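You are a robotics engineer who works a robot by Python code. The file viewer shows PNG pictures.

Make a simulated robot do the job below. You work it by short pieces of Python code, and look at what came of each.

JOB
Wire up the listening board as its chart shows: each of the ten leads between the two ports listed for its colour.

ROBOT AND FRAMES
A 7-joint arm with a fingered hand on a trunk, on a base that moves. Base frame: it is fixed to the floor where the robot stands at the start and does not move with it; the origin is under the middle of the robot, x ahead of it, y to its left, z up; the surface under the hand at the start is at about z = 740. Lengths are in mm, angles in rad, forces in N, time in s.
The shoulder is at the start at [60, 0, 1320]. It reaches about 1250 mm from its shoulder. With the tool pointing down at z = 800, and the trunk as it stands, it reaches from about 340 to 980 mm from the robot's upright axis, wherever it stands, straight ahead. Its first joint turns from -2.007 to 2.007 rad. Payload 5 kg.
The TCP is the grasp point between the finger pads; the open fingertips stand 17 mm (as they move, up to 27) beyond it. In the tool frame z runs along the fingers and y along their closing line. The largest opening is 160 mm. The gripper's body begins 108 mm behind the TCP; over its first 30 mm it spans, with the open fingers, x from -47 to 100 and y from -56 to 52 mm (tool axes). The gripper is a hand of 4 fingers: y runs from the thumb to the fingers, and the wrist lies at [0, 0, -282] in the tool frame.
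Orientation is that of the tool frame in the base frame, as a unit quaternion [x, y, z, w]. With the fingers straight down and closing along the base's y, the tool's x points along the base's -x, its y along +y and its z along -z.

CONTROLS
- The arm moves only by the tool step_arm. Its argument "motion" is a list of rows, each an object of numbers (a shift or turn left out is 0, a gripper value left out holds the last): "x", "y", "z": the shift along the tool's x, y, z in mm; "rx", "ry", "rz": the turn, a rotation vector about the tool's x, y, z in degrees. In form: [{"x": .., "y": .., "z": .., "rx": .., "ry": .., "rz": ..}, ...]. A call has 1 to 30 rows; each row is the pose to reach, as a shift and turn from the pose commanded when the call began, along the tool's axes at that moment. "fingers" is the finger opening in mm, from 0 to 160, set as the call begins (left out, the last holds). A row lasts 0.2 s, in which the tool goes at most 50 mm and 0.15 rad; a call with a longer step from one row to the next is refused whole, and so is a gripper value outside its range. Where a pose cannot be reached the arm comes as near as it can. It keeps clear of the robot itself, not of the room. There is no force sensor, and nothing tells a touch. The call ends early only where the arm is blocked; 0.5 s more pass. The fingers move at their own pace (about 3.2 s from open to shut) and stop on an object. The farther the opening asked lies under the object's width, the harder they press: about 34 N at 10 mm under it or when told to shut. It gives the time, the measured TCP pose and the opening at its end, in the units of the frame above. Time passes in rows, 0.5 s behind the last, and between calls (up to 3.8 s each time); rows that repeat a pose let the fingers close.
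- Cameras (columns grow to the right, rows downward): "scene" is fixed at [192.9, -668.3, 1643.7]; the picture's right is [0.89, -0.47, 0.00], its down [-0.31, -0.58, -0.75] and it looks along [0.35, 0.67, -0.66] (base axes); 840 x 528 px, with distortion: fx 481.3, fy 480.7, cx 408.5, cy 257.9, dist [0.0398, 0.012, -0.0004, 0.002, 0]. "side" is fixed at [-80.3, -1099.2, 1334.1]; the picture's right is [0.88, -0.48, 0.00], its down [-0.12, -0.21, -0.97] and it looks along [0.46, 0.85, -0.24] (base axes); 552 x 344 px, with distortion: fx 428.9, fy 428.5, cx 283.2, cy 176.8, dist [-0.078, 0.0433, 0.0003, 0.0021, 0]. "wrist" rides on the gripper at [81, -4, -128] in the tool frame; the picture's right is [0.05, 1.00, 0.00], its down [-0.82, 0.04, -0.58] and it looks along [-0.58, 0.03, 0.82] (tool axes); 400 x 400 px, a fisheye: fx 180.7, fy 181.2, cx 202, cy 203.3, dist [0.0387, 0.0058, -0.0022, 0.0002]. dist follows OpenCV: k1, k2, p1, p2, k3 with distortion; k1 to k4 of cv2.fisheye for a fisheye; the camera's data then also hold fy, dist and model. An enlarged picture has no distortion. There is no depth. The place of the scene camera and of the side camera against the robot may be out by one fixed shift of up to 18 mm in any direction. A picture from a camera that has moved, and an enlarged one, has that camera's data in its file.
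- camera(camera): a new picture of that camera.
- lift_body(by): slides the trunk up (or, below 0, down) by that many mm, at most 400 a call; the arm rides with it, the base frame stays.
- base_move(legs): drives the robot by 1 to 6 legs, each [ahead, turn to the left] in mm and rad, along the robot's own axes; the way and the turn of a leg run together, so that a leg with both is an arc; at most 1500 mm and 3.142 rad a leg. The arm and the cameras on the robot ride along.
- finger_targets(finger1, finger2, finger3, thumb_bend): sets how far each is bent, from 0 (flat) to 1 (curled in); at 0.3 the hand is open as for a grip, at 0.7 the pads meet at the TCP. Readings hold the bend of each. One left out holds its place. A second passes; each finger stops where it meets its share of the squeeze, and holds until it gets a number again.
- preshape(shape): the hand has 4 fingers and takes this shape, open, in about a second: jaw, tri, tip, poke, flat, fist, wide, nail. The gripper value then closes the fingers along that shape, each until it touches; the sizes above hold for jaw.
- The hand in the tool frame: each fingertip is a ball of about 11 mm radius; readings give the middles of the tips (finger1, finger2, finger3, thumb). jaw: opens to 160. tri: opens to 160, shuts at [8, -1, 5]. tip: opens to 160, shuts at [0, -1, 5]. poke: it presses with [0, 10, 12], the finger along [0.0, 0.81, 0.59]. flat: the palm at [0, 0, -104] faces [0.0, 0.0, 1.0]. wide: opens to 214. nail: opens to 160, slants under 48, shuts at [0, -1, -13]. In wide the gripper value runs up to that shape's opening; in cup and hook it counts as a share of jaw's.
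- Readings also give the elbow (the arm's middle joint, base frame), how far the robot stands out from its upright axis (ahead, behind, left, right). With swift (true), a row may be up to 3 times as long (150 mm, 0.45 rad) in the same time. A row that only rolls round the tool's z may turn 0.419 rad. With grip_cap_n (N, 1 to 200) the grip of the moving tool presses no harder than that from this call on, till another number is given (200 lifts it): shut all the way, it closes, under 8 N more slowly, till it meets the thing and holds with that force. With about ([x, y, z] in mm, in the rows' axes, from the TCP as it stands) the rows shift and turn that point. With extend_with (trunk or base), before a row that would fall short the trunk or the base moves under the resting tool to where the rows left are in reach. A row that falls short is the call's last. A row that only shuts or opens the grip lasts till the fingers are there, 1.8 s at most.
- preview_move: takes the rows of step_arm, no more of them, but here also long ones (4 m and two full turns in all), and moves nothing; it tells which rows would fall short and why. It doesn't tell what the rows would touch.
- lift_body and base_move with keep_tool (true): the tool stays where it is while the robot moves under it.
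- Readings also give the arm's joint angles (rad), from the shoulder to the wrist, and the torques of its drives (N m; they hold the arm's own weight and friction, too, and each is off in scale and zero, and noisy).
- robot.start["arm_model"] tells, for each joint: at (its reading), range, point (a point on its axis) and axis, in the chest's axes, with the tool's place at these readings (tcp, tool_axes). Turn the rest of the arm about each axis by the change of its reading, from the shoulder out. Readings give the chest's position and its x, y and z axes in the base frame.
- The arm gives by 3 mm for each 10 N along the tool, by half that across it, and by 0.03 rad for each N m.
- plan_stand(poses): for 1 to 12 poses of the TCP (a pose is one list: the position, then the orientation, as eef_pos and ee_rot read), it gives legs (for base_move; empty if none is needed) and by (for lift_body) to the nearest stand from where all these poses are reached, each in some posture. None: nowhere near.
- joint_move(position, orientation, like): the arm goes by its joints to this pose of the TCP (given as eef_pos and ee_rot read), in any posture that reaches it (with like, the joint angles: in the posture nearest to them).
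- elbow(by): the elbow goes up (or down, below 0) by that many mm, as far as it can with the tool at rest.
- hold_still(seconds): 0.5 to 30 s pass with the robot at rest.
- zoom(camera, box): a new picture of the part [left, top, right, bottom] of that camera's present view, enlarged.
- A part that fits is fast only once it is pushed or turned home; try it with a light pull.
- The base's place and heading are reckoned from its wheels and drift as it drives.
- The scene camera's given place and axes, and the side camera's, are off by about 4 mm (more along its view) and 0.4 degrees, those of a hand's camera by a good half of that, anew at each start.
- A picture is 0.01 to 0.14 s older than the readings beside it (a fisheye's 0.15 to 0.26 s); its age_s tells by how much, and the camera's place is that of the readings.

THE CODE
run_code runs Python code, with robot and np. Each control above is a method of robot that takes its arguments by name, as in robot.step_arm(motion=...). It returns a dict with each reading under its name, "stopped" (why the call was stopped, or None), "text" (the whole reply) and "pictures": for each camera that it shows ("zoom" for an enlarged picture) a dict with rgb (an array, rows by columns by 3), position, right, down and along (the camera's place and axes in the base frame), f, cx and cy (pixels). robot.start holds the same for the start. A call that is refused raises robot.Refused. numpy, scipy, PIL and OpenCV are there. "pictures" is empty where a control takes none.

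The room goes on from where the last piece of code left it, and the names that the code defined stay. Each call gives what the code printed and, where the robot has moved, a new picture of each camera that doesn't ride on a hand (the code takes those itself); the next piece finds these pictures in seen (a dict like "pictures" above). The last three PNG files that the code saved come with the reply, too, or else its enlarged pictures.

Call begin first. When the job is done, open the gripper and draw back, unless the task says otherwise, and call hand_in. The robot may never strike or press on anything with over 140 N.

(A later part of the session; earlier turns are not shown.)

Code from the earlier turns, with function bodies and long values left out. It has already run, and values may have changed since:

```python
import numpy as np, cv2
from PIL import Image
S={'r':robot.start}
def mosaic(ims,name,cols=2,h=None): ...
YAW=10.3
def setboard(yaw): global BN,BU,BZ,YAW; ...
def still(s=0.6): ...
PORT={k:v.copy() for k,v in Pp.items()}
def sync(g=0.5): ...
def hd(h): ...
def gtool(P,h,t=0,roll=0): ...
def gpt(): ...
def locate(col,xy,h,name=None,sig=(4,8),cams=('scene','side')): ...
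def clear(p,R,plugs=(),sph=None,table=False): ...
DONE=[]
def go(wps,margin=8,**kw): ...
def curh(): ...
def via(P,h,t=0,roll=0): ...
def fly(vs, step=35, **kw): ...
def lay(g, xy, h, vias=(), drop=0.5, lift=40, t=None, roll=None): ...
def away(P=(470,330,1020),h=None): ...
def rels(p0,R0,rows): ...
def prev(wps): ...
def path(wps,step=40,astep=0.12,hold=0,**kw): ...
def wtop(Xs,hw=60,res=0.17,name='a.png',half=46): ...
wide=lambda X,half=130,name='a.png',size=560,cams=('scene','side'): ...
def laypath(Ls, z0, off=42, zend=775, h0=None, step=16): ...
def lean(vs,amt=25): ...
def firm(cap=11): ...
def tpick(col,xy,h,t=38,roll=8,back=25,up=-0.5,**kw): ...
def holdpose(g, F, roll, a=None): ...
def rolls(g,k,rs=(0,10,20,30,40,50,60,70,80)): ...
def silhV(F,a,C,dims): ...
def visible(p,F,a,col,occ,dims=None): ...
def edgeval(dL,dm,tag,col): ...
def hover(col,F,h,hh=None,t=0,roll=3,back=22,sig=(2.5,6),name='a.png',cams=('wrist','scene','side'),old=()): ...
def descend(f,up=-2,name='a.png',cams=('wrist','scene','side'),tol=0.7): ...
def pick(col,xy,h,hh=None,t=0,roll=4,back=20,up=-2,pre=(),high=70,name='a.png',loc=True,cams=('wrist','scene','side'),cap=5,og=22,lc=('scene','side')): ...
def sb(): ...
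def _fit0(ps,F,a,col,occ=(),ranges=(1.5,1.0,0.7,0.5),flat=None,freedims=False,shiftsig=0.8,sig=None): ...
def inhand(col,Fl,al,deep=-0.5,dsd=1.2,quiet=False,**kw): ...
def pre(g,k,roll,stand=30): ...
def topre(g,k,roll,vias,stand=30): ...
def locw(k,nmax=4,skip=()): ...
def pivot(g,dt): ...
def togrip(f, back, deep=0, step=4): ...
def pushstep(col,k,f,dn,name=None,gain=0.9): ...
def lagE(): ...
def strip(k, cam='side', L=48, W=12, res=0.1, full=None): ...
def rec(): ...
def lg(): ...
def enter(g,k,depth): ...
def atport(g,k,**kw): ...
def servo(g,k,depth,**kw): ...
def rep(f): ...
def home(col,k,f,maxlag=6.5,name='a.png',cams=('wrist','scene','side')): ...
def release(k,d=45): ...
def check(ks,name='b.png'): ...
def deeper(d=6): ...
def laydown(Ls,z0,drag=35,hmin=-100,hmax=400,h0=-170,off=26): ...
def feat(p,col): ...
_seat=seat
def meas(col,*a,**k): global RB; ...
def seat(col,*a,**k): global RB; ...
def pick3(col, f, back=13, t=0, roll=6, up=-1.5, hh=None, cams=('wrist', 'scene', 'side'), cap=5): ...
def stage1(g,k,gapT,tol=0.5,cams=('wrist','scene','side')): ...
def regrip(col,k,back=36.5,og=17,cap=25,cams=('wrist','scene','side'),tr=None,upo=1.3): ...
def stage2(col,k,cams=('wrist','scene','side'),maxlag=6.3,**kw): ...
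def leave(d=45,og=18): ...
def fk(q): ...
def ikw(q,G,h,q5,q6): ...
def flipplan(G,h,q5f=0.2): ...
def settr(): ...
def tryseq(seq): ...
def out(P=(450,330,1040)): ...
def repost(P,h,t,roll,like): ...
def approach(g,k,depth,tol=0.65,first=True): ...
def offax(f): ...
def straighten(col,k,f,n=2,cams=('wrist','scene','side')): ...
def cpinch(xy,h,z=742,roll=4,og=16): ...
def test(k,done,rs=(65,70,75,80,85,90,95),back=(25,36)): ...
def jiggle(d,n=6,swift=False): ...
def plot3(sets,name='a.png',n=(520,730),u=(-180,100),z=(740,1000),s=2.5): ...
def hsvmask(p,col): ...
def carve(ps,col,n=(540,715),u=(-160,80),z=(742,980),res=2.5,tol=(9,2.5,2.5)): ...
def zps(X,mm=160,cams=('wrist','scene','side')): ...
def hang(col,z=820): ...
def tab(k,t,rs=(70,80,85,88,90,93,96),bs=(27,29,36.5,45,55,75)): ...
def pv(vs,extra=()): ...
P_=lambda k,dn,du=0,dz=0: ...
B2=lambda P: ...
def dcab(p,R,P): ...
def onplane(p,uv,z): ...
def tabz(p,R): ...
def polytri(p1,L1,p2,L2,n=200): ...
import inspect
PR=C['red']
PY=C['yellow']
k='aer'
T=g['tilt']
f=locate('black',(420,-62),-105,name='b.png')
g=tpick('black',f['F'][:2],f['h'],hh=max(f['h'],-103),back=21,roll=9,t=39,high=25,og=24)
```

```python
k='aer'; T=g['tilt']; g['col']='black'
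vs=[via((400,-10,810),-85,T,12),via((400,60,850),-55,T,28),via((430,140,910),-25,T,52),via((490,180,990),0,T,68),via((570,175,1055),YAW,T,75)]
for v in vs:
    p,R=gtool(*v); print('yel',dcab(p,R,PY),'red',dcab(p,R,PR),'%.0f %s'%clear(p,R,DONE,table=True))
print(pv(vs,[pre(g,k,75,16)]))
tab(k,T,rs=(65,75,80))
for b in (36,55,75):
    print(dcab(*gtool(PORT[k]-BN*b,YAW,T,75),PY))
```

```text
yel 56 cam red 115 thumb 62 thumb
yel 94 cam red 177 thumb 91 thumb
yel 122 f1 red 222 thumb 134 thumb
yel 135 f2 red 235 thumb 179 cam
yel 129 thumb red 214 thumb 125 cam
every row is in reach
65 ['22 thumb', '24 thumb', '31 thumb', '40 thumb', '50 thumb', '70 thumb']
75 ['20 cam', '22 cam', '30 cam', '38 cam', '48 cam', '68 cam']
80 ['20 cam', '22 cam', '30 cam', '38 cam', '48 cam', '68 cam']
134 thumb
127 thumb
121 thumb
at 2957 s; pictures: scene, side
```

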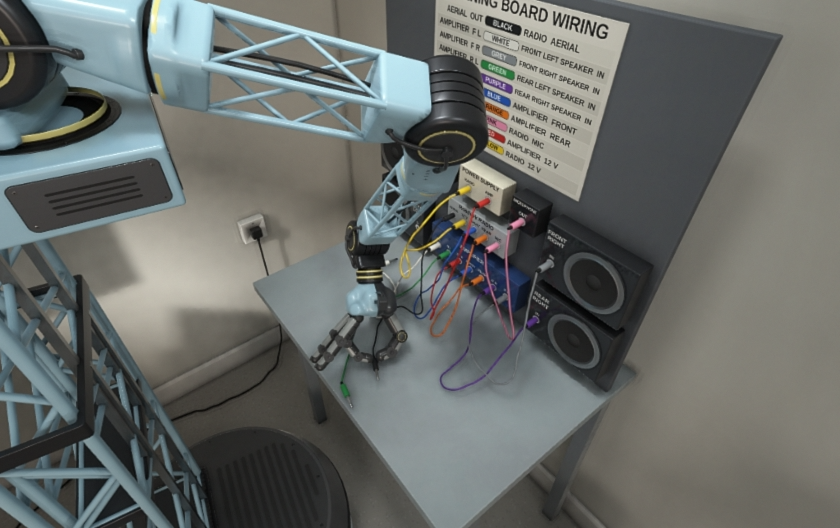

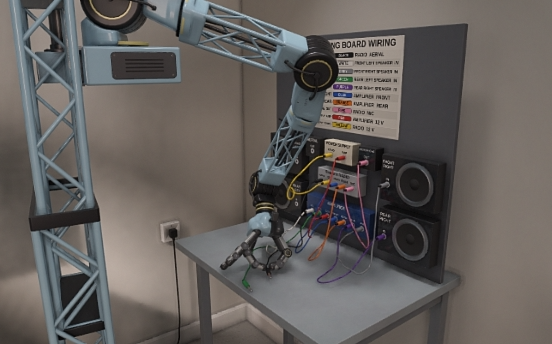

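```python
fly(vs[:4],step=20); still(); sync(1); print(S['r']['joint angles'],S['r']['elbow'])
wide((700,200,1120),half=150,size=700,name='a.png',cams=('scene','side'))
wide((590,90,900),half=170,size=600,name='b.png',cams=('wrist','scene','side'))
```

```text
[-0.545, 1.494, 0.408, 1.906, 1.48, -1.705, 0.449] [478.3, 274.1, 1493.4]
at 2963 s; pictures: scene, side, a.png, b.png
```

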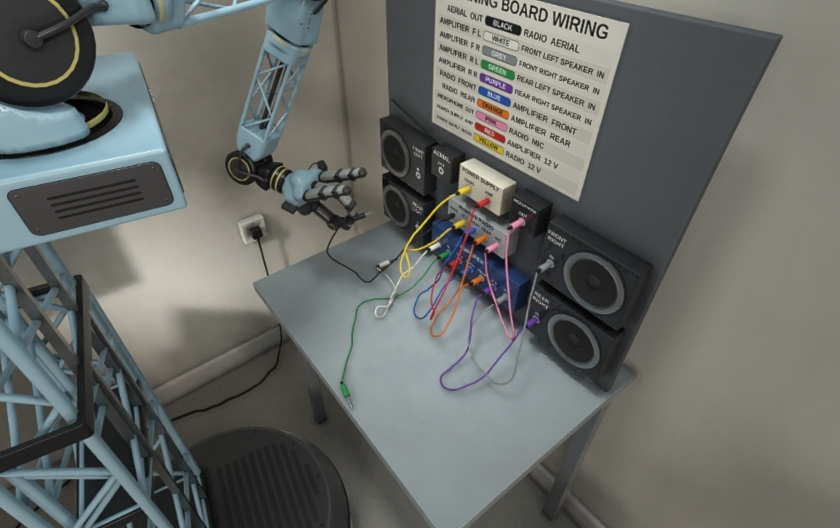

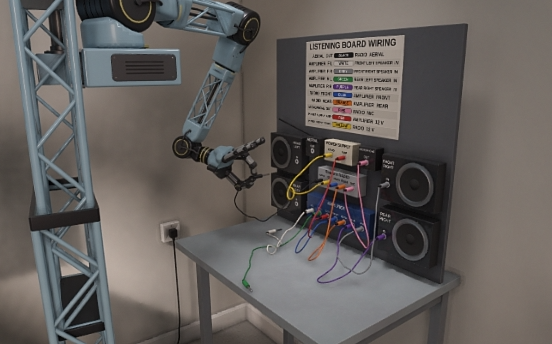

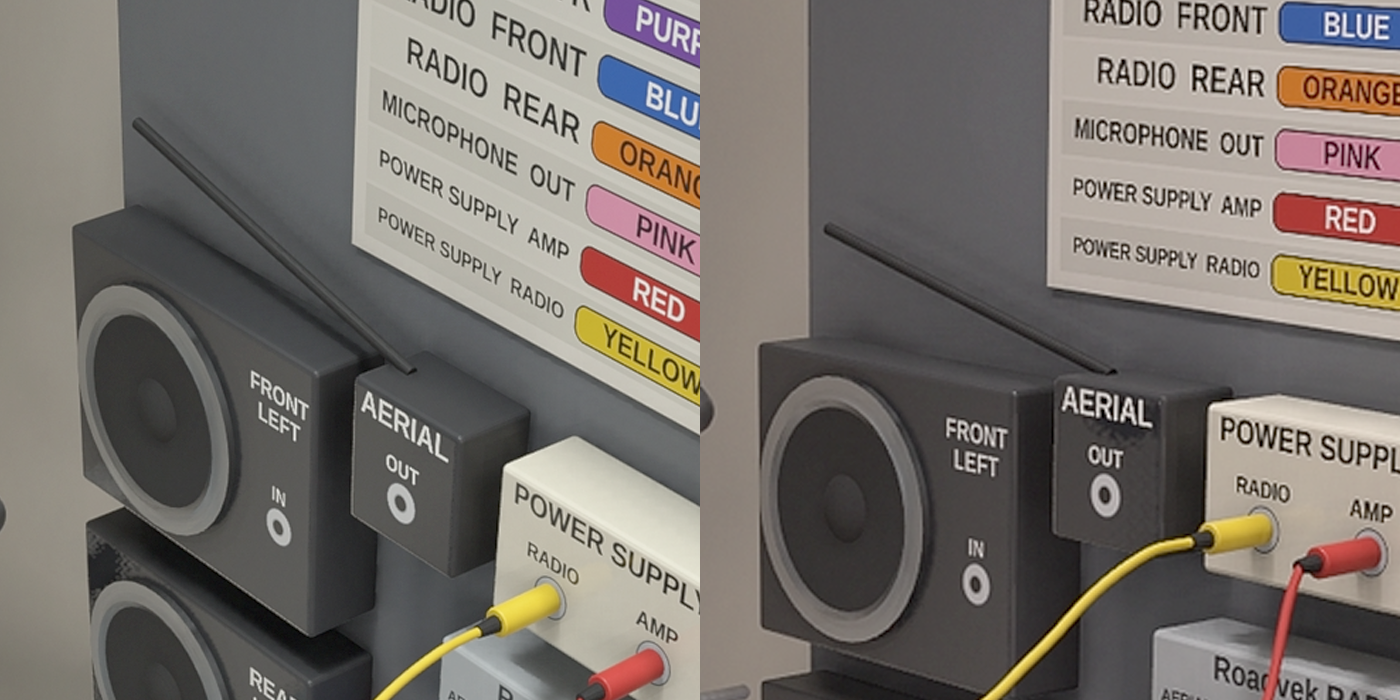

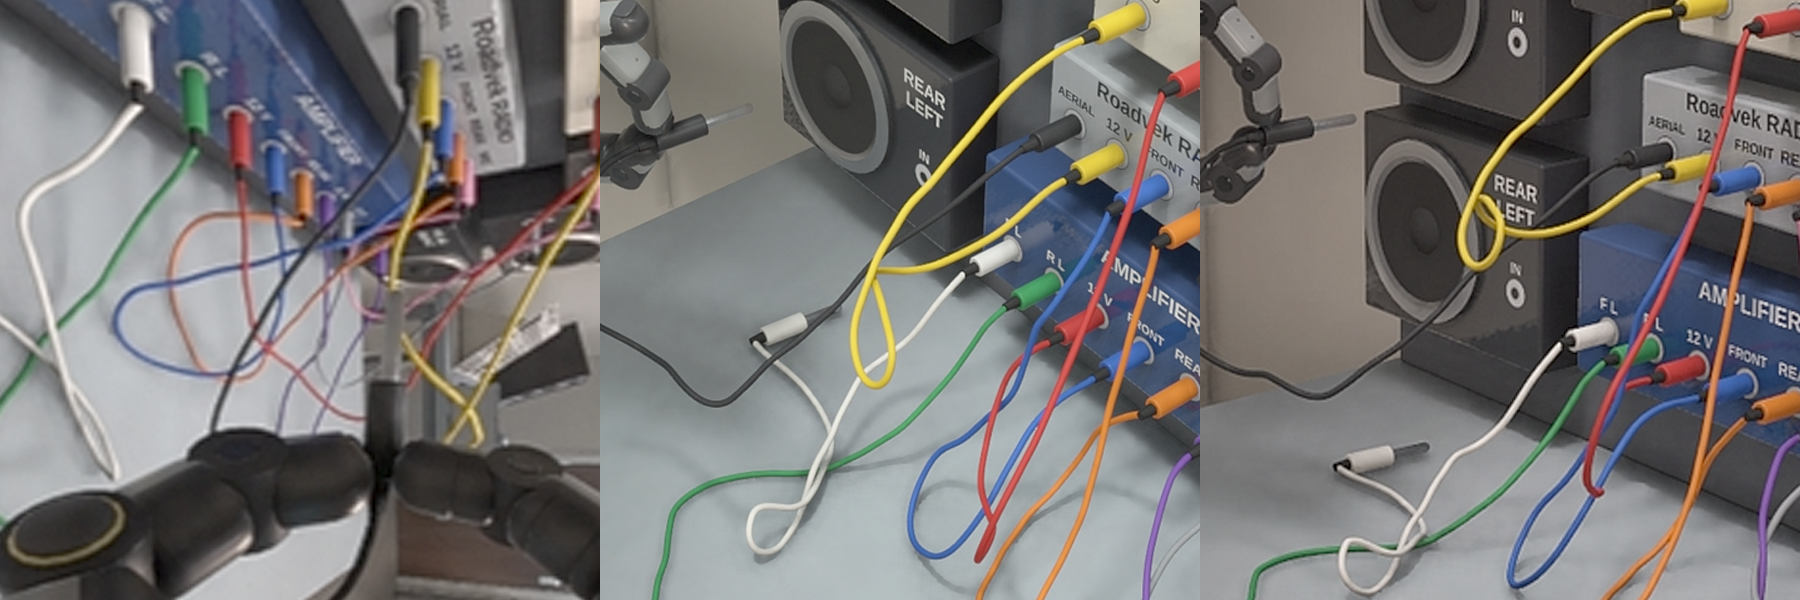

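```python
fly(vs[4:],step=15)
p,R=pre(g,k,75,18); go([(p,R)],step=10); S['tr']=(T,75); S['h']=YAW; still(); sync(1)
g=atport(g,k,sig=(1.5,6)); print(S['r']['joint angles'],S['r']['elbow'])
```

```text
tip [-18.4  -0.9   0.3] front [-48.1  -2.1   0.2] dir u 2.4 z 0.2 | back 23.3 deep -1.2 lat -0.8 tilt 36.2 yaw 2.7 q 51/63 47/65 30/65 ['aer', 0.01]
[-0.475, 1.314, 0.251, 1.946, 1.257, -1.599, 0.15] [490.9, 233.8, 1582.2]
at 2968 s; pictures: scene, side, a.png
```

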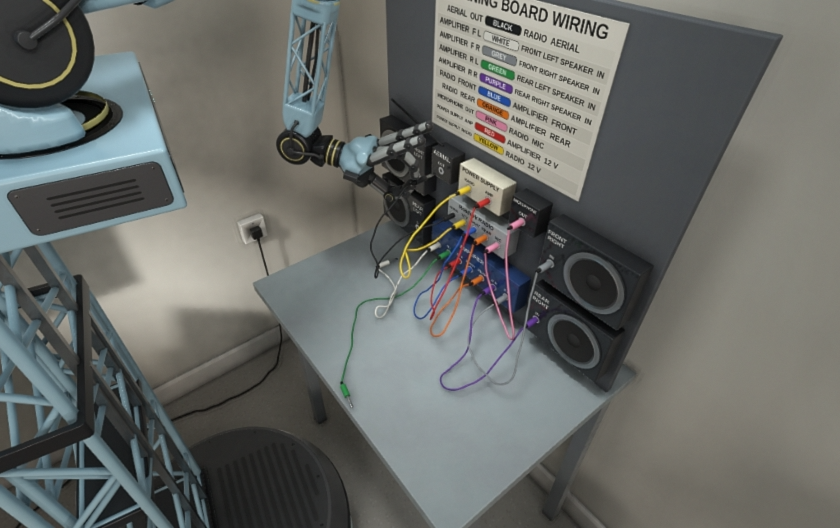

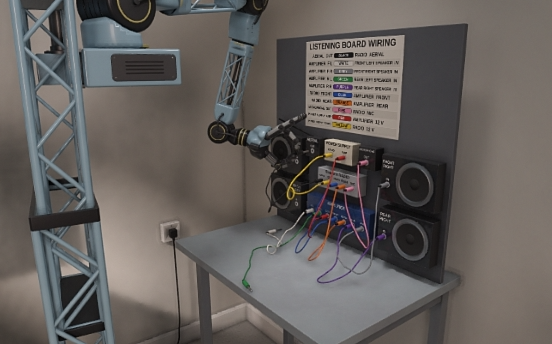

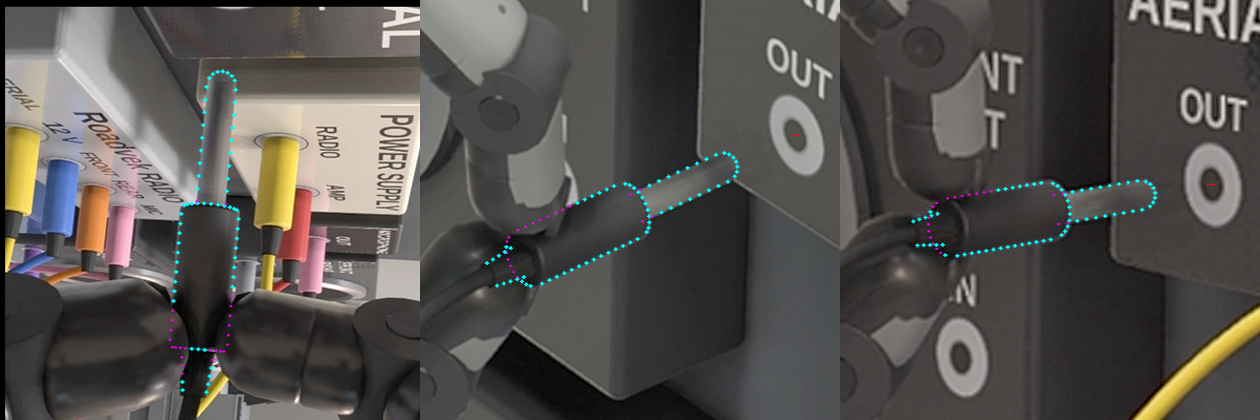

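```python
f=stage1(g,k,12)
```

```text
tip [-3.6  0.1 -0.7] front [-33.3  -0.2  -0.6] dir u 0.7 z -0.2 | back 23.2 deep -0.7 lat -0.7 tilt 36.1 yaw 2.7 q 49/64 32/65 25/68 ['FLs', 0.0]
tip [-1.9  1.5 -0.9] front [-31.6   0.8  -0.8] dir u 1.3 z -0.1 | back 23.1 deep -0.1 lat -0.8 tilt 35.0 yaw 2.7 q 49/63 35/63 26/66 ['FLs', 0.0]
tip [-2.8 -0.7  0.3] front [-32.5  -0.9   0.5] dir u 0.2 z -0.3 | back 23.3 deep -0.9 lat -0.8 tilt 36.1 yaw 2.7 q 48/64 36/65 30/68 ['FLs', 0.0]
tip [ 3.9  0.3 -0. ] front [-25.8  -0.    0.4] dir u 0.7 z -0.9 | back 23.2 deep -0.4 lat -0.9 tilt 35.8 yaw 2.0 q 37/54 31/51 22/55 ['FLs', 0.0]
lag [-0.4 -0.3  0.4]
tip [ 8.9  0.3 -0.3] front [-20.8   0.2   0.1] dir u 0.2 z -0.8 | back 23.2 deep -0.5 lat -0.9 tilt 36.2 yaw 2.3 q 31/51 35/50 30/50 ['FLs', 0.0]
seat: gap0 21.0 front [-21.   -0.4   0.4] dir 0.1 -0.7 32/51 34/50 34/51 grip [-44.2  -0.1   1.7]
seat: gap0 17.8 front [-18.   -0.2  -0. ] dir 0.2 -0.1 34/49 36/48 27/49 grip [-41.2   0.4   1.2]
   back 23.3 lag [ 0.  -0.   0.3] dT [-1.2 -2.9 -0.7 -1.7 -0.9  0.2 -0.1]
seat: gap0 15.5 front [-15.5  -0.3   0. ] dir 0.4 -0.1 34/47 34/50 24/48 grip [-39.1   1.1   1.4]
   back 23.5 lag [-0.8  0.1 -0.3] dT [-0.3 -1.3  0.7 -1.5 -0.8  0.2 -0. ]
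seat: gap0 2.0 front [-1.8 -0.  -0. ] dir 0.6 0.4 16/44 21/38 20/38 grip [-32.9   0.9   1. ]
   back 31.2 lag [-0.9 -0.5 -0.7] dT [ 0.3 -1.4 -0.3 -1.5 -0.9  0.3 -0.2]
at 2981 s; pictures: scene, side, a.png
```

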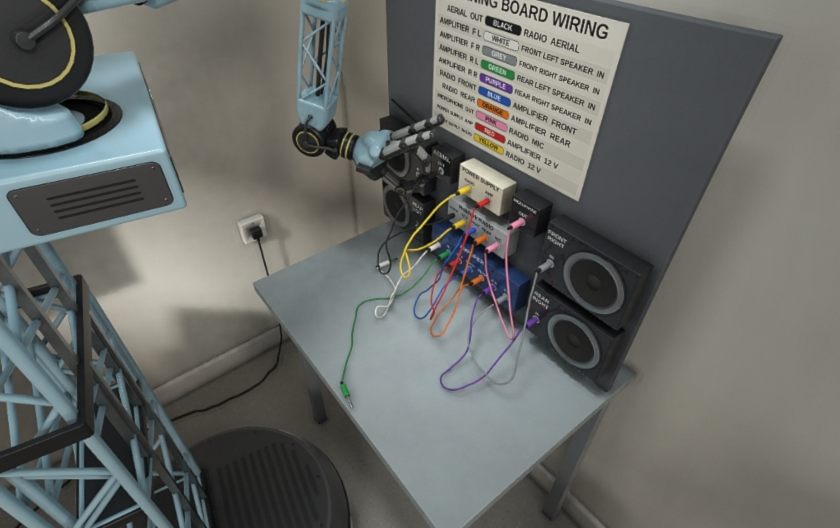

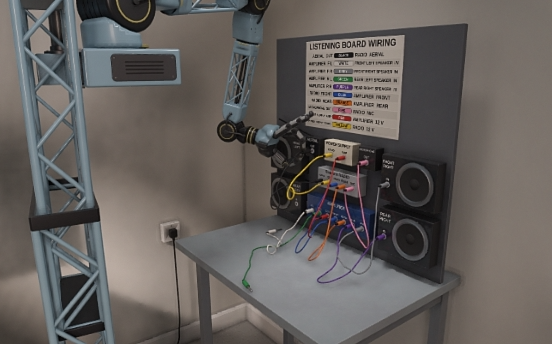

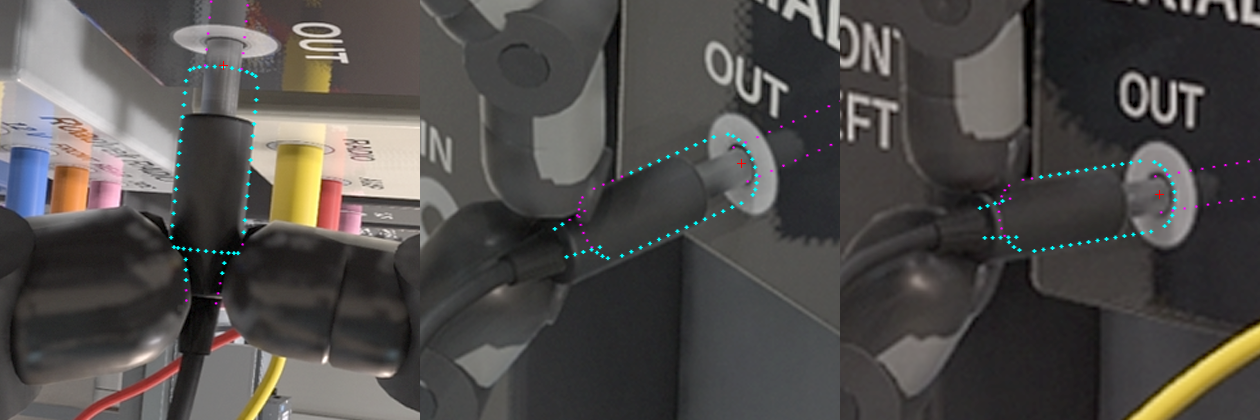

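```python
src=inspect.getsource(_seat).replace('def seat(','def _seat2(').replace("gs=np.arange(-1,lp+4,0.25)","gs=np.arange(-1,lp+4,0.25) if S.get('gap') is None else np.arange(max(-1,S['gap']-6),S['gap']+2,0.25)")
src=src.replace("    if name: show(","    if S.get('gap') is not None: S['gap']=max(0,float(gs[sc.argmax()]))\n    if name: show(")
_seat_old=_seat
exec(src); _seat=_seat2
S['gap']=14.5
f=seat('black',k,name='a.png'); rep(f)
```

```text
seat: gap0 12.8 front [-12.9  -0.2  -0.2] dir 0.5 0.4 35/43 29/45 24/44 grip [-36.1   0.1   0.9]
   back 23.2 lag [-0.9 -0.5 -0.7] dT [ 0.3 -1.4 -0.3 -1.5 -0.9  0.3 -0.2]
at 2981 s; pictures: a.png
```

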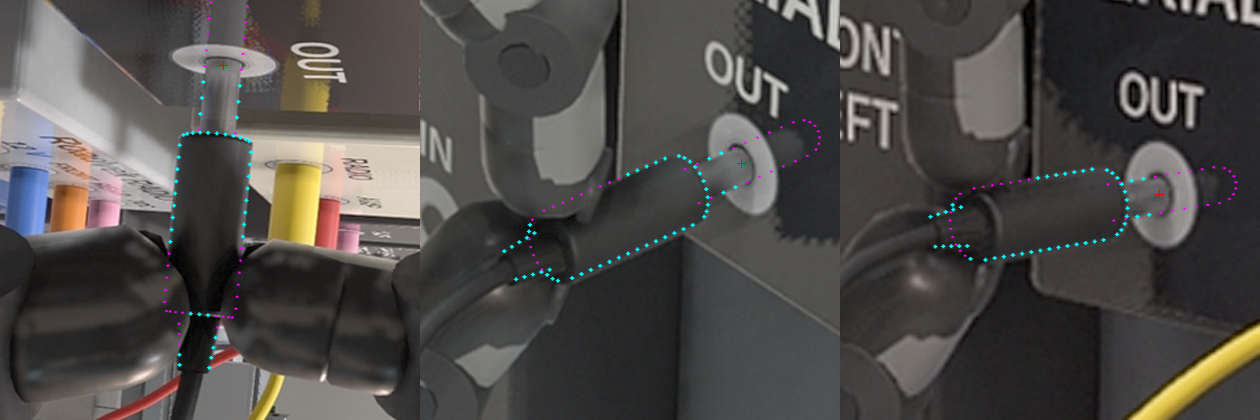

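```python
f=regrip('black',k)
```

```text
seat: gap0 13.0 front [-13.1  -0.7   0. ] dir -0.2 0.9 40/61 35/56 24/52 grip [-35.5   1.    1.6]
seat: gap0 11.5 front [-12.4   0.2  -0.1] dir 2.1 0.6 41/66 28/53 36/55 grip [-47.6  -0.2  -0.2]
seat: gap0 12.2 front [-12.6  -0.4  -0.2] dir 1.0 0.7 35/46 34/46 34/48 grip [-48.5   0.1  -0. ]
   back 35.9 lag [-1.1  0.1  0.7] dT [ 1.   0.  -1.7 -0.8 -0.2 -0.   0.1]
at 2990 s; pictures: scene, side, a.png
```

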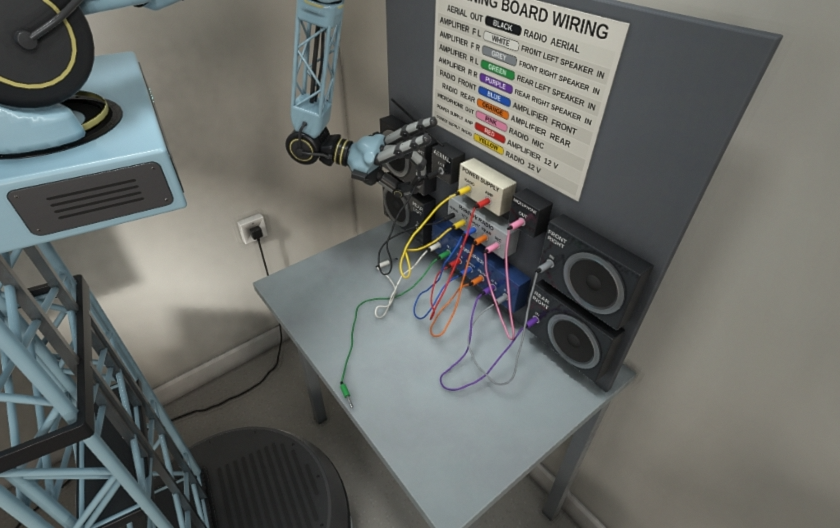

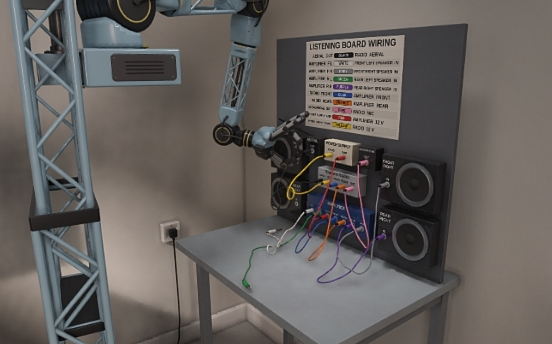

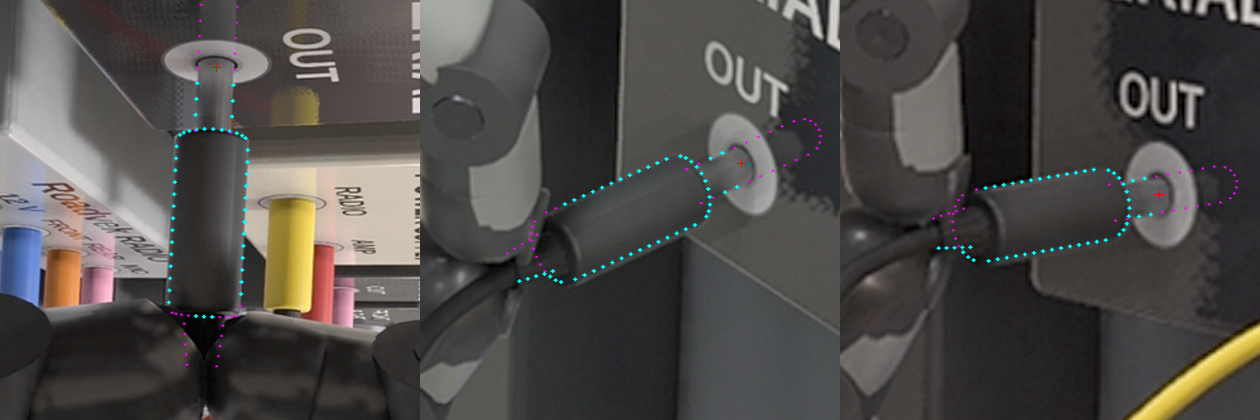

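```python
f=straighten('black',k,f); f=home('black',k,f,maxlag=6.3)
```

```text
seat: gap0 12.2 front [-12.3  -0.4  -0.2] dir 0.3 0.5 33/45 38/47 33/48 grip [-48.   -0.1  -0.1]
   back 35.6 lag [-4.1 -0.2  0.1] dT [ 0.4 -2.7 -2.1 -3.  -1.8 -0.2  0.1]
seat: gap0 10.2 front [-10.4  -0.4  -0. ] dir -1.3 1.3 34/44 38/43 38/45 grip [-46.2   0.9   0.3]
   back 35.8 lag [-5.3  1.   1.1] dT [ 1.5 -3.7 -1.9 -3.8 -2.4 -0.1  0. ]
seat: gap0 7.2 front [-7.6 -0.5 -0.1] dir -1.9 1.1 30/40 36/41 35/40 grip [-42.9  -0.1   0. ]
   back 35.3 lag [-5.7  0.3  0.2] dT [ 3.2 -4.1 -2.7 -4.9 -2.7 -0.1 -0.1]
seat: gap0 1.2 front [-1.7 -0.6  0. ] dir -2.4 0.8 31/39 34/39 36/43 grip [-37.    0.    0.3]
   back 35.3 lag [-2.9 -0.3  0.9] dT [ 1.6 -4.3 -2.2 -3.9 -2.3 -0.2 -0. ]
seat: gap0 1.0 front [-0.6 -0.6  0.1] dir -2.2 0.4 20/26 34/38 29/39 grip [-36.4   0.4   0.8]
   back 35.8 lag [-4.   0.9  0.5] dT [ 1.1 -4.  -2.7 -4.3 -2.1 -0.4  0.1]
seat: gap0 1.0 front [-0.  -0.5  0.1] dir -0.6 0.4 19/26 28/31 21/30 grip [-35.9  -0.2   0.4]
   back 35.9 lag [-5.5  0.6  1.1] dT [ 2.4 -5.5 -4.2 -5.4 -2.8 -0.4  0.2]
seat: gap0 1.0 front [-0.2 -0.5  0.1] dir -0.4 0.4 21/26 27/30 21/29 grip [-35.7  -0.2   0.4]
   back 35.6 lag [-7.5  0.5  1. ] dT [ 2.4 -7.1 -4.4 -7.7 -3.8 -0.6  0. ]
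at 3000 s; pictures: scene, side, a.png, b.png
```

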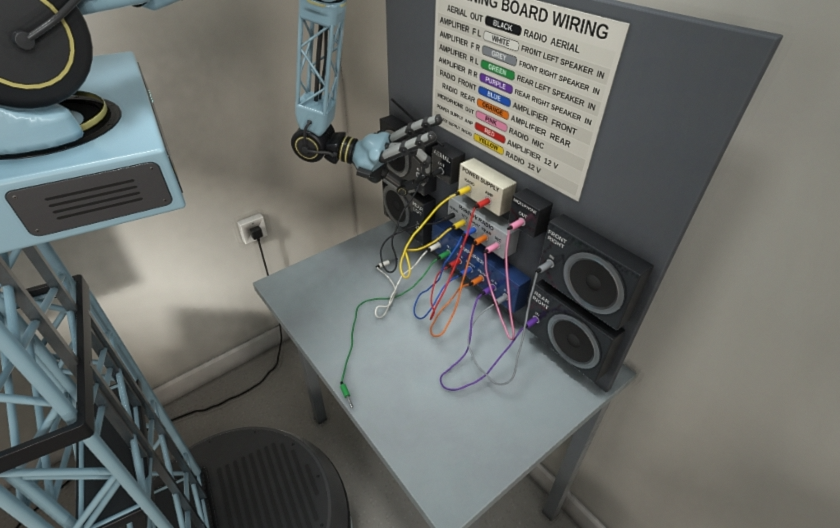

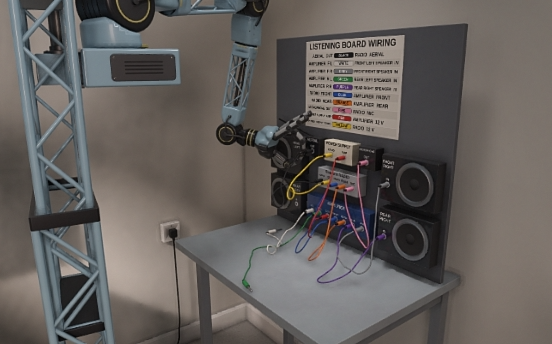

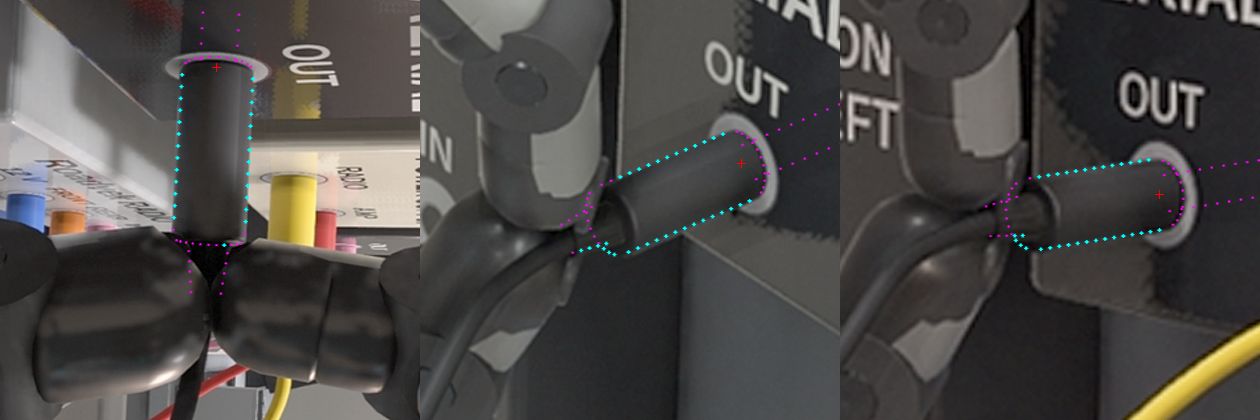

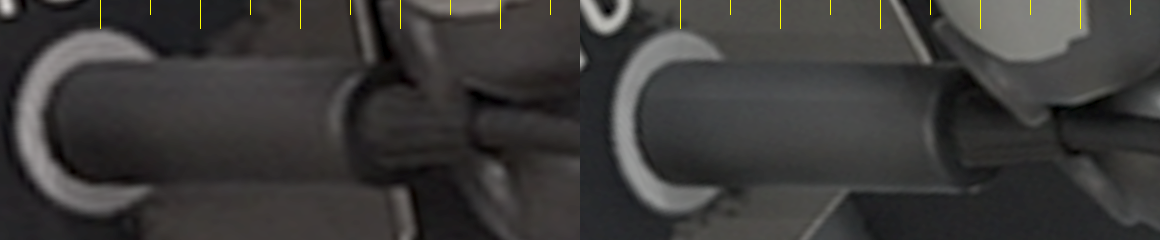

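```python
S['gap']=None
release(k); still(); wide(PORT[k]-BN*60+[0,0,-30],half=150,size=600,name='a.png'); print(gpt())
```

```text
[ 631.2  201.8 1161.5]
at 3010 s; pictures: scene, side, a.png
```

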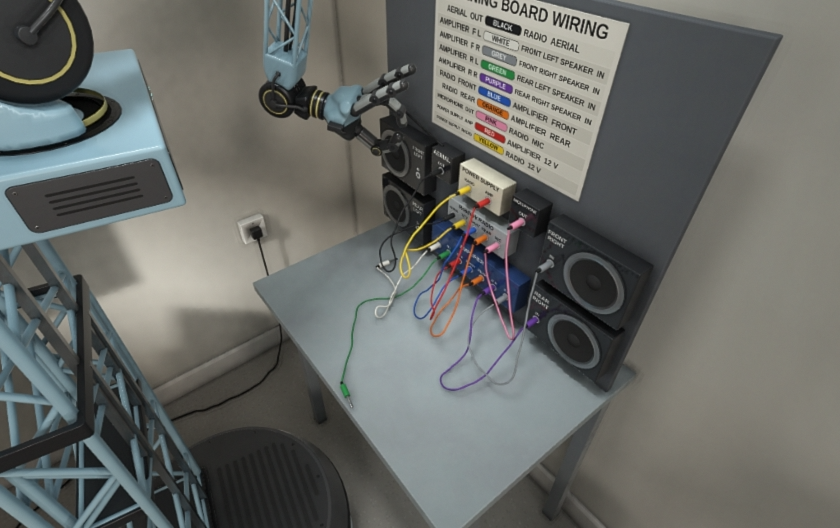

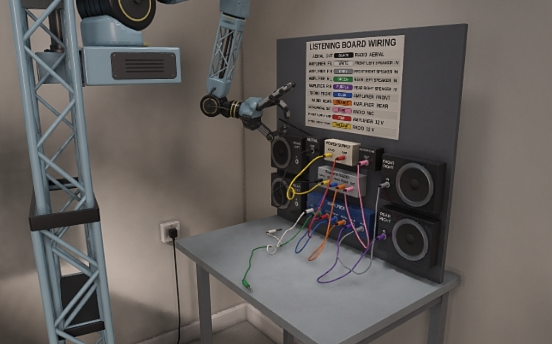

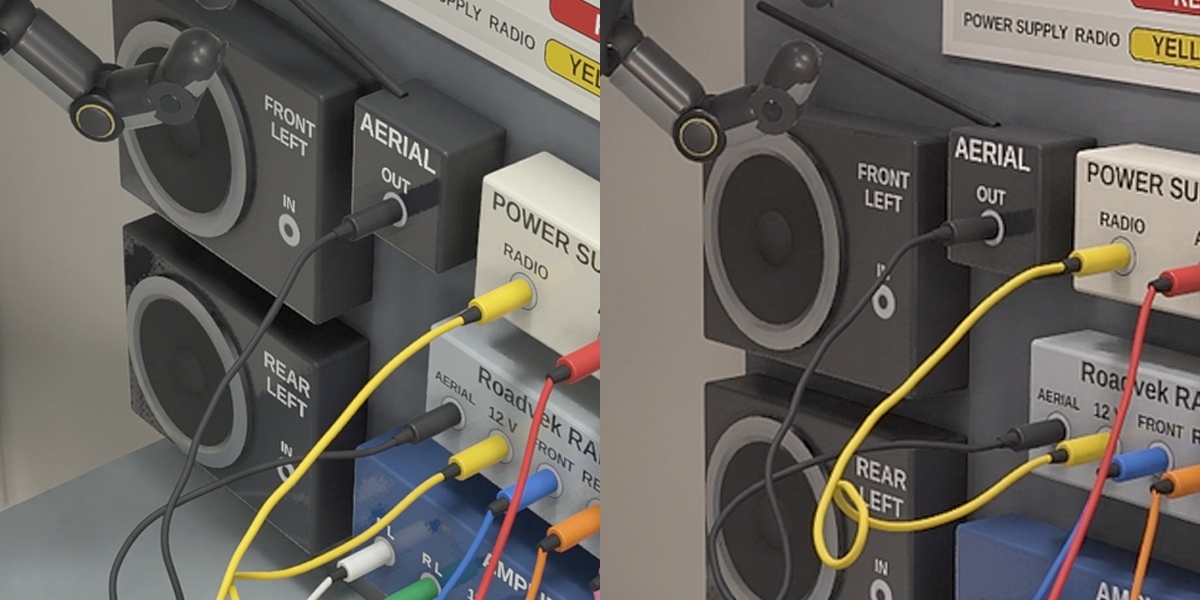

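```python
out((440,340,1120)); check(['aer','rAer','psR','r12'])
ps=zps((560,140,900),230)
mosaic([np.array(Image.fromarray(p['rgb']).resize((int(600*p['rgb'].shape[1]/p['rgb'].shape[0]),600))) for p in ps[:1]],'c.png',1)
wide((570,140,900),half=200,size=760,name='a.png')
```

```text
[487.5, 94.4, 1735.8] [-0.141, 1.014, 0.855, 2.183, 1.642, -0.941, 0.517]
at 3013 s; pictures: scene, side, b.png, c.png, a.png
```

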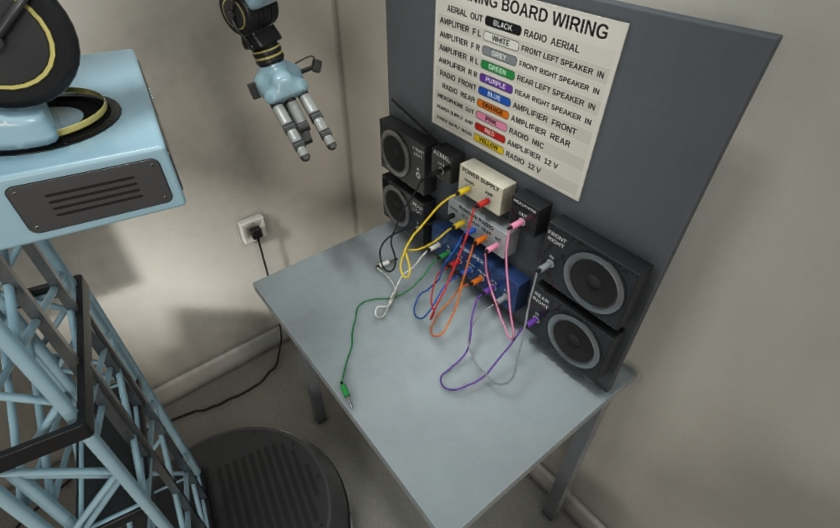

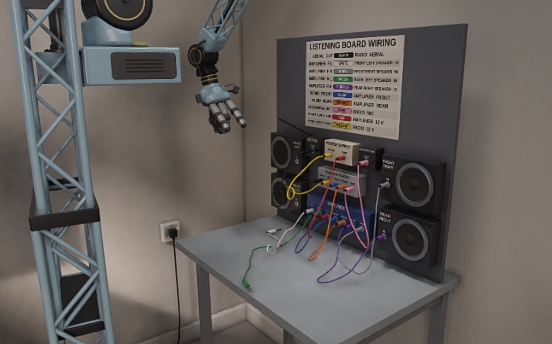

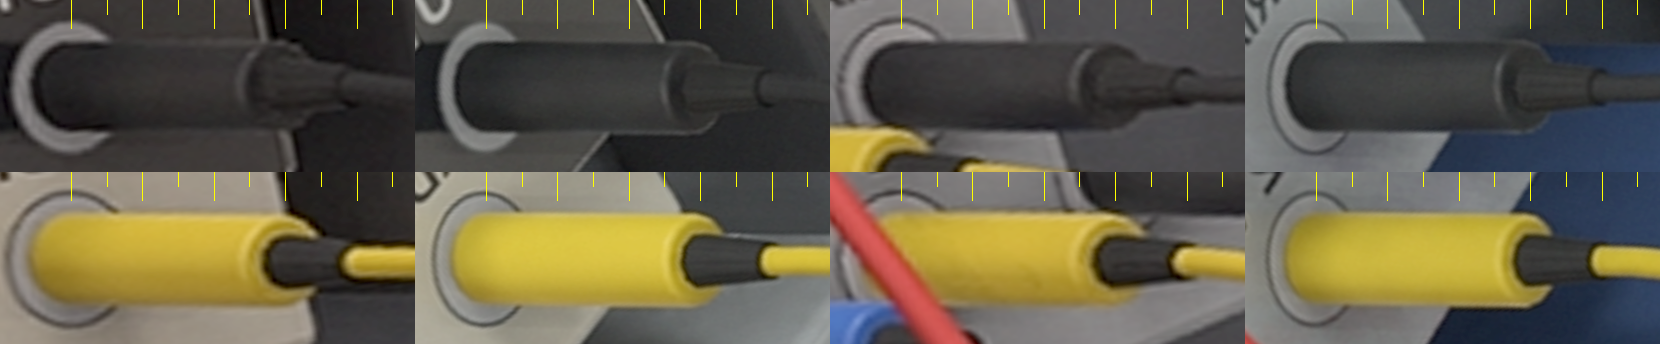

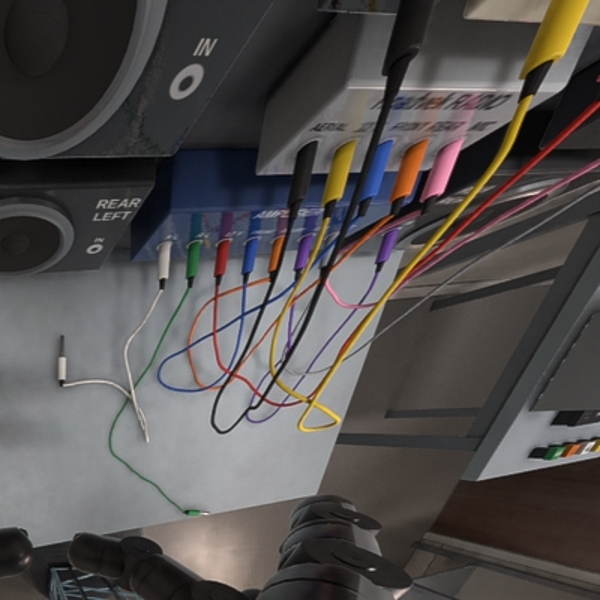

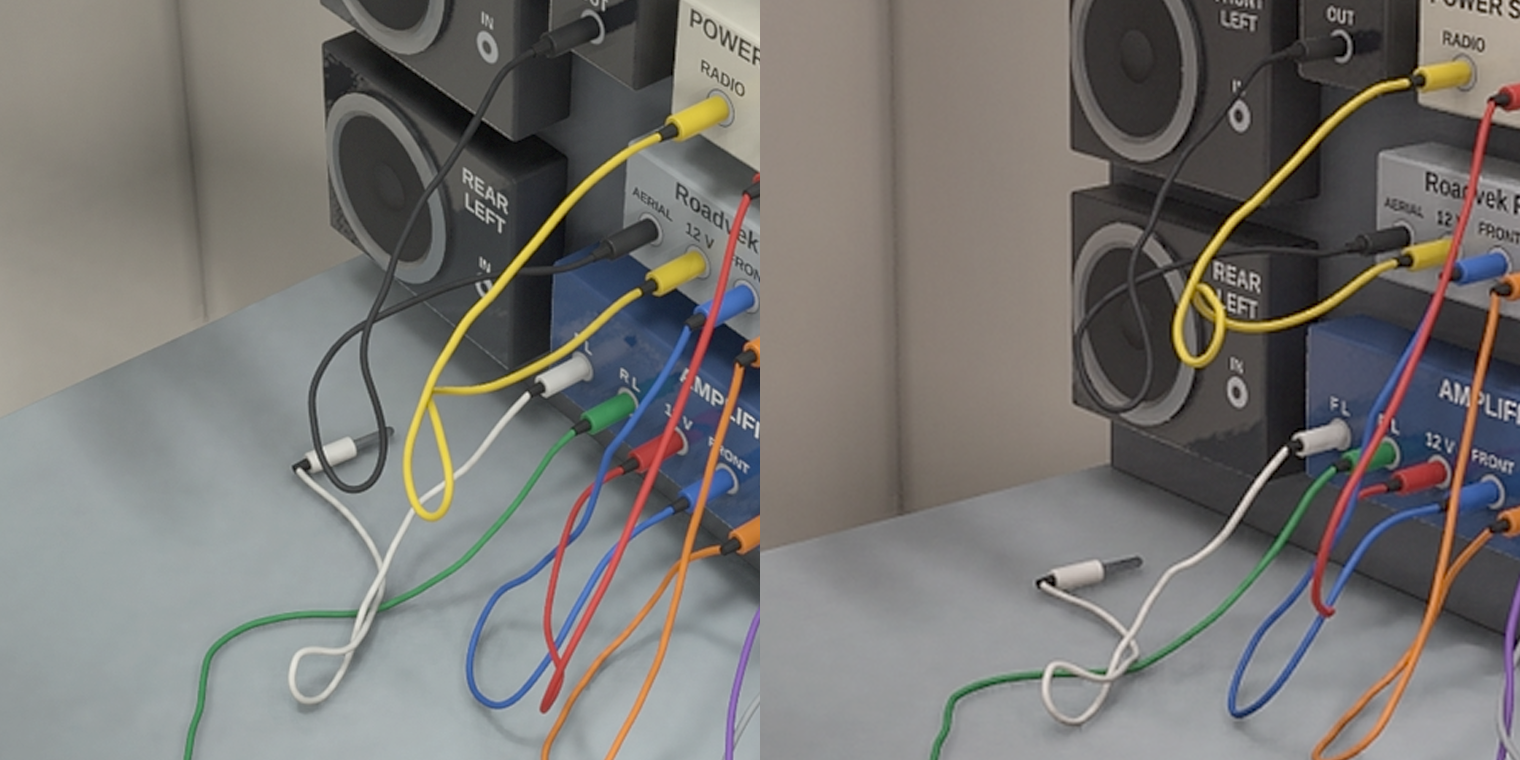

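```python
f=locate('white',(608,260),5,name='b.png'); print(f['F'],f['h'],f['q'])
G=f['F']-hd(f['h'])*21
vs=[via((470,290,960),f['h'],30,9),via(G+[-45,0,70],f['h'],39,9)]
for v in vs+[via(G,f['h'],39,9)]: print('%.0f %s'%clear(*gtool(*v),DONE,table=True))
print(pv(vs+[via(G,f['h'],39,9)]))
fly(vs,step=25); still(); sync(1)
wide(G,half=70,size=600,name='a.png',cams=('wrist','scene','side')); print(S['r']['joint angles'],S['r']['elbow'])
```

```text
[605.8 258.3 746.1] 2.9443527365664406 ['58/80', '36/80']
156 f1
69 thumb
-1 thumb
every row is in reach
[-0.298, 1.585, 0.37, 1.927, 0.602, -1.194, 1.164] [530.7, 161.0, 1452.2]
at 3017 s; pictures: scene, side, b.png, a.png
```

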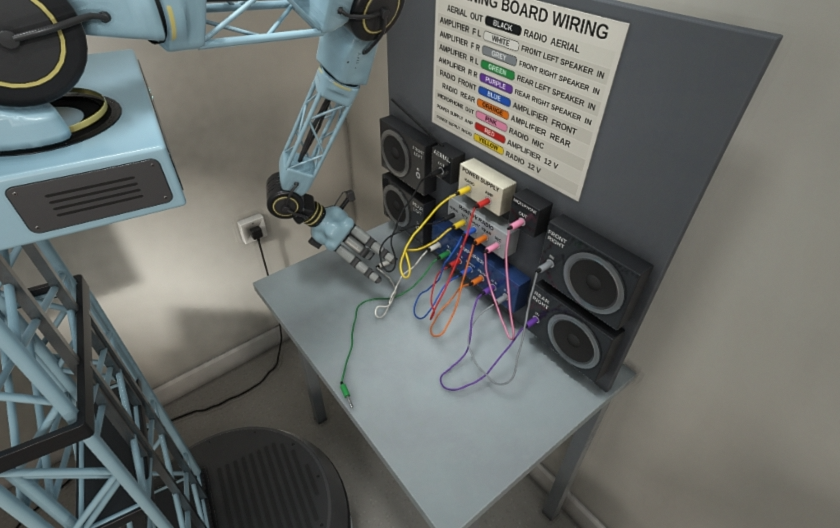

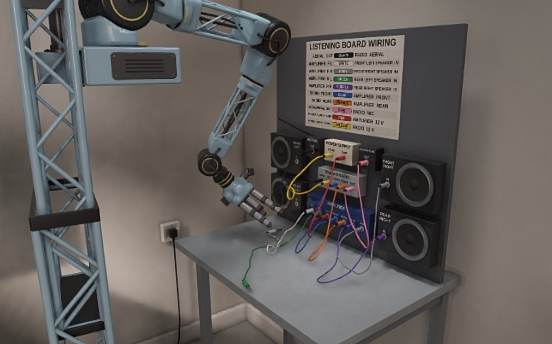

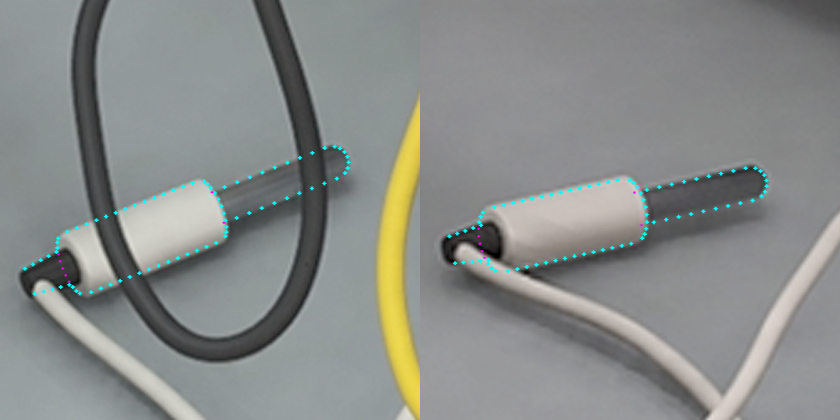

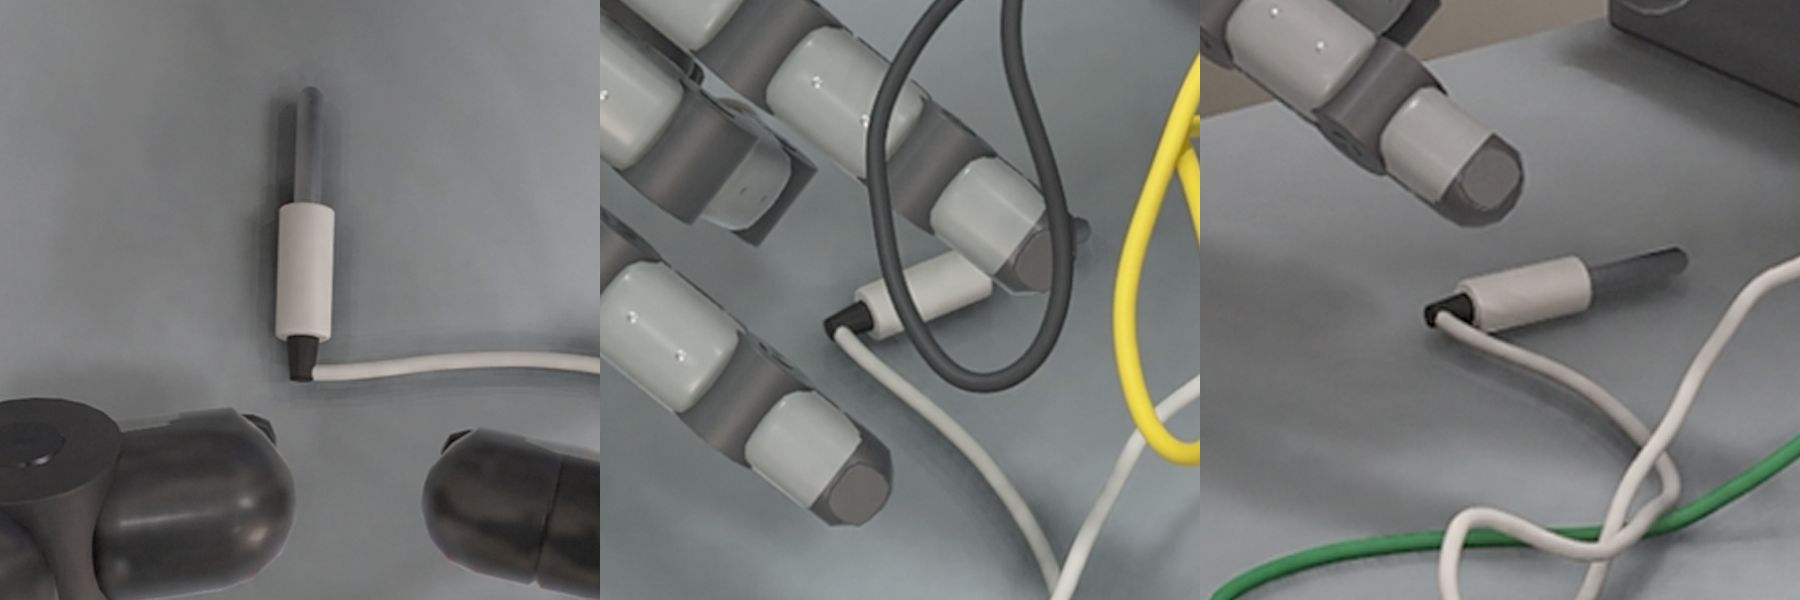

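```python
fly([via(G+[-70,20,110],f['h'],39,10)],step=20); still()
g=tpick('white',f['F'][:2],f['h'],back=20.5,roll=10,t=39,high=45,og=22)
print(S['r']['joint angles'],S['r']['elbow']); k='FLs'; T=g['tilt']; tab(k,T,rs=(55,60,65,70,75,80,85))
```

```text
white F [605.8 258.3 746.1] h 3.0 e 0.0 q ['50/77', '45/78'] sh [] sd [0.1 0.2 0.1 0.4 0.2]
white F [605.8 258.4 746.1] h 3.3 e -0.0 q ['62/84', '46/78', '53/77'] sh [0.4 0.3 0.2] sd [0.1 0.2 0.1 0.2 0.1]
descend  [ 0.7 -1.8  0.2] 54/85 [ 0.7 -0.6  1.2] 54/85 [ 0.4 -1.2  2.2] 53/85
t 3030.2 [0.09, 0.74, 0.12, 0.59] [[117, -10], [11, -10], [112, -4], [-17, -13]]
inhand: back 20.9 deep -0.1 lat -0.9 tilt 37.7 yaw 1.0 q 45/57 8/8 22/23 F [605.6 260.6 756.5]
t 3033.5 [0.0, 0.74, 0.0, 0.59] [[124, -15], [11, -10], [126, -16], [-17, -13]]
inhand: back 21.0 deep -0.3 lat -0.9 tilt 37.8 yaw 0.5 q 39/56 7/8 18/23 F [605.8 260.8 756.4]
[-0.305, 1.684, 0.339, 1.721, 0.597, -1.098, 1.089] [524.3, 162.2, 1403.4]
55 ['12 f1', '13 f1', '18 f1', '25 f1', '34 f1', '53 f1']
60 ['19 f1', '20 f1', '24 f1', '30 f1', '38 f1', '55 f1']
65 ['19 cam', '21 cam', '28 cam', '36 f1', '43 f1', '59 f1']
70 ['19 cam', '21 cam', '28 cam', '37 cam', '45 f1', '61 f1']
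75 ['19 cam', '21 cam', '28 cam', '36 f1', '45 f1', '61 f1']
80 ['19 cam', '21 cam', '28 cam', '35 f1', '44 f1', '61 f1']
85 ['19 cam', '21 cam', '27 f1', '34 f1', '43 f1', '61 f1']
at 3034 s; pictures: scene, side, a.png
```

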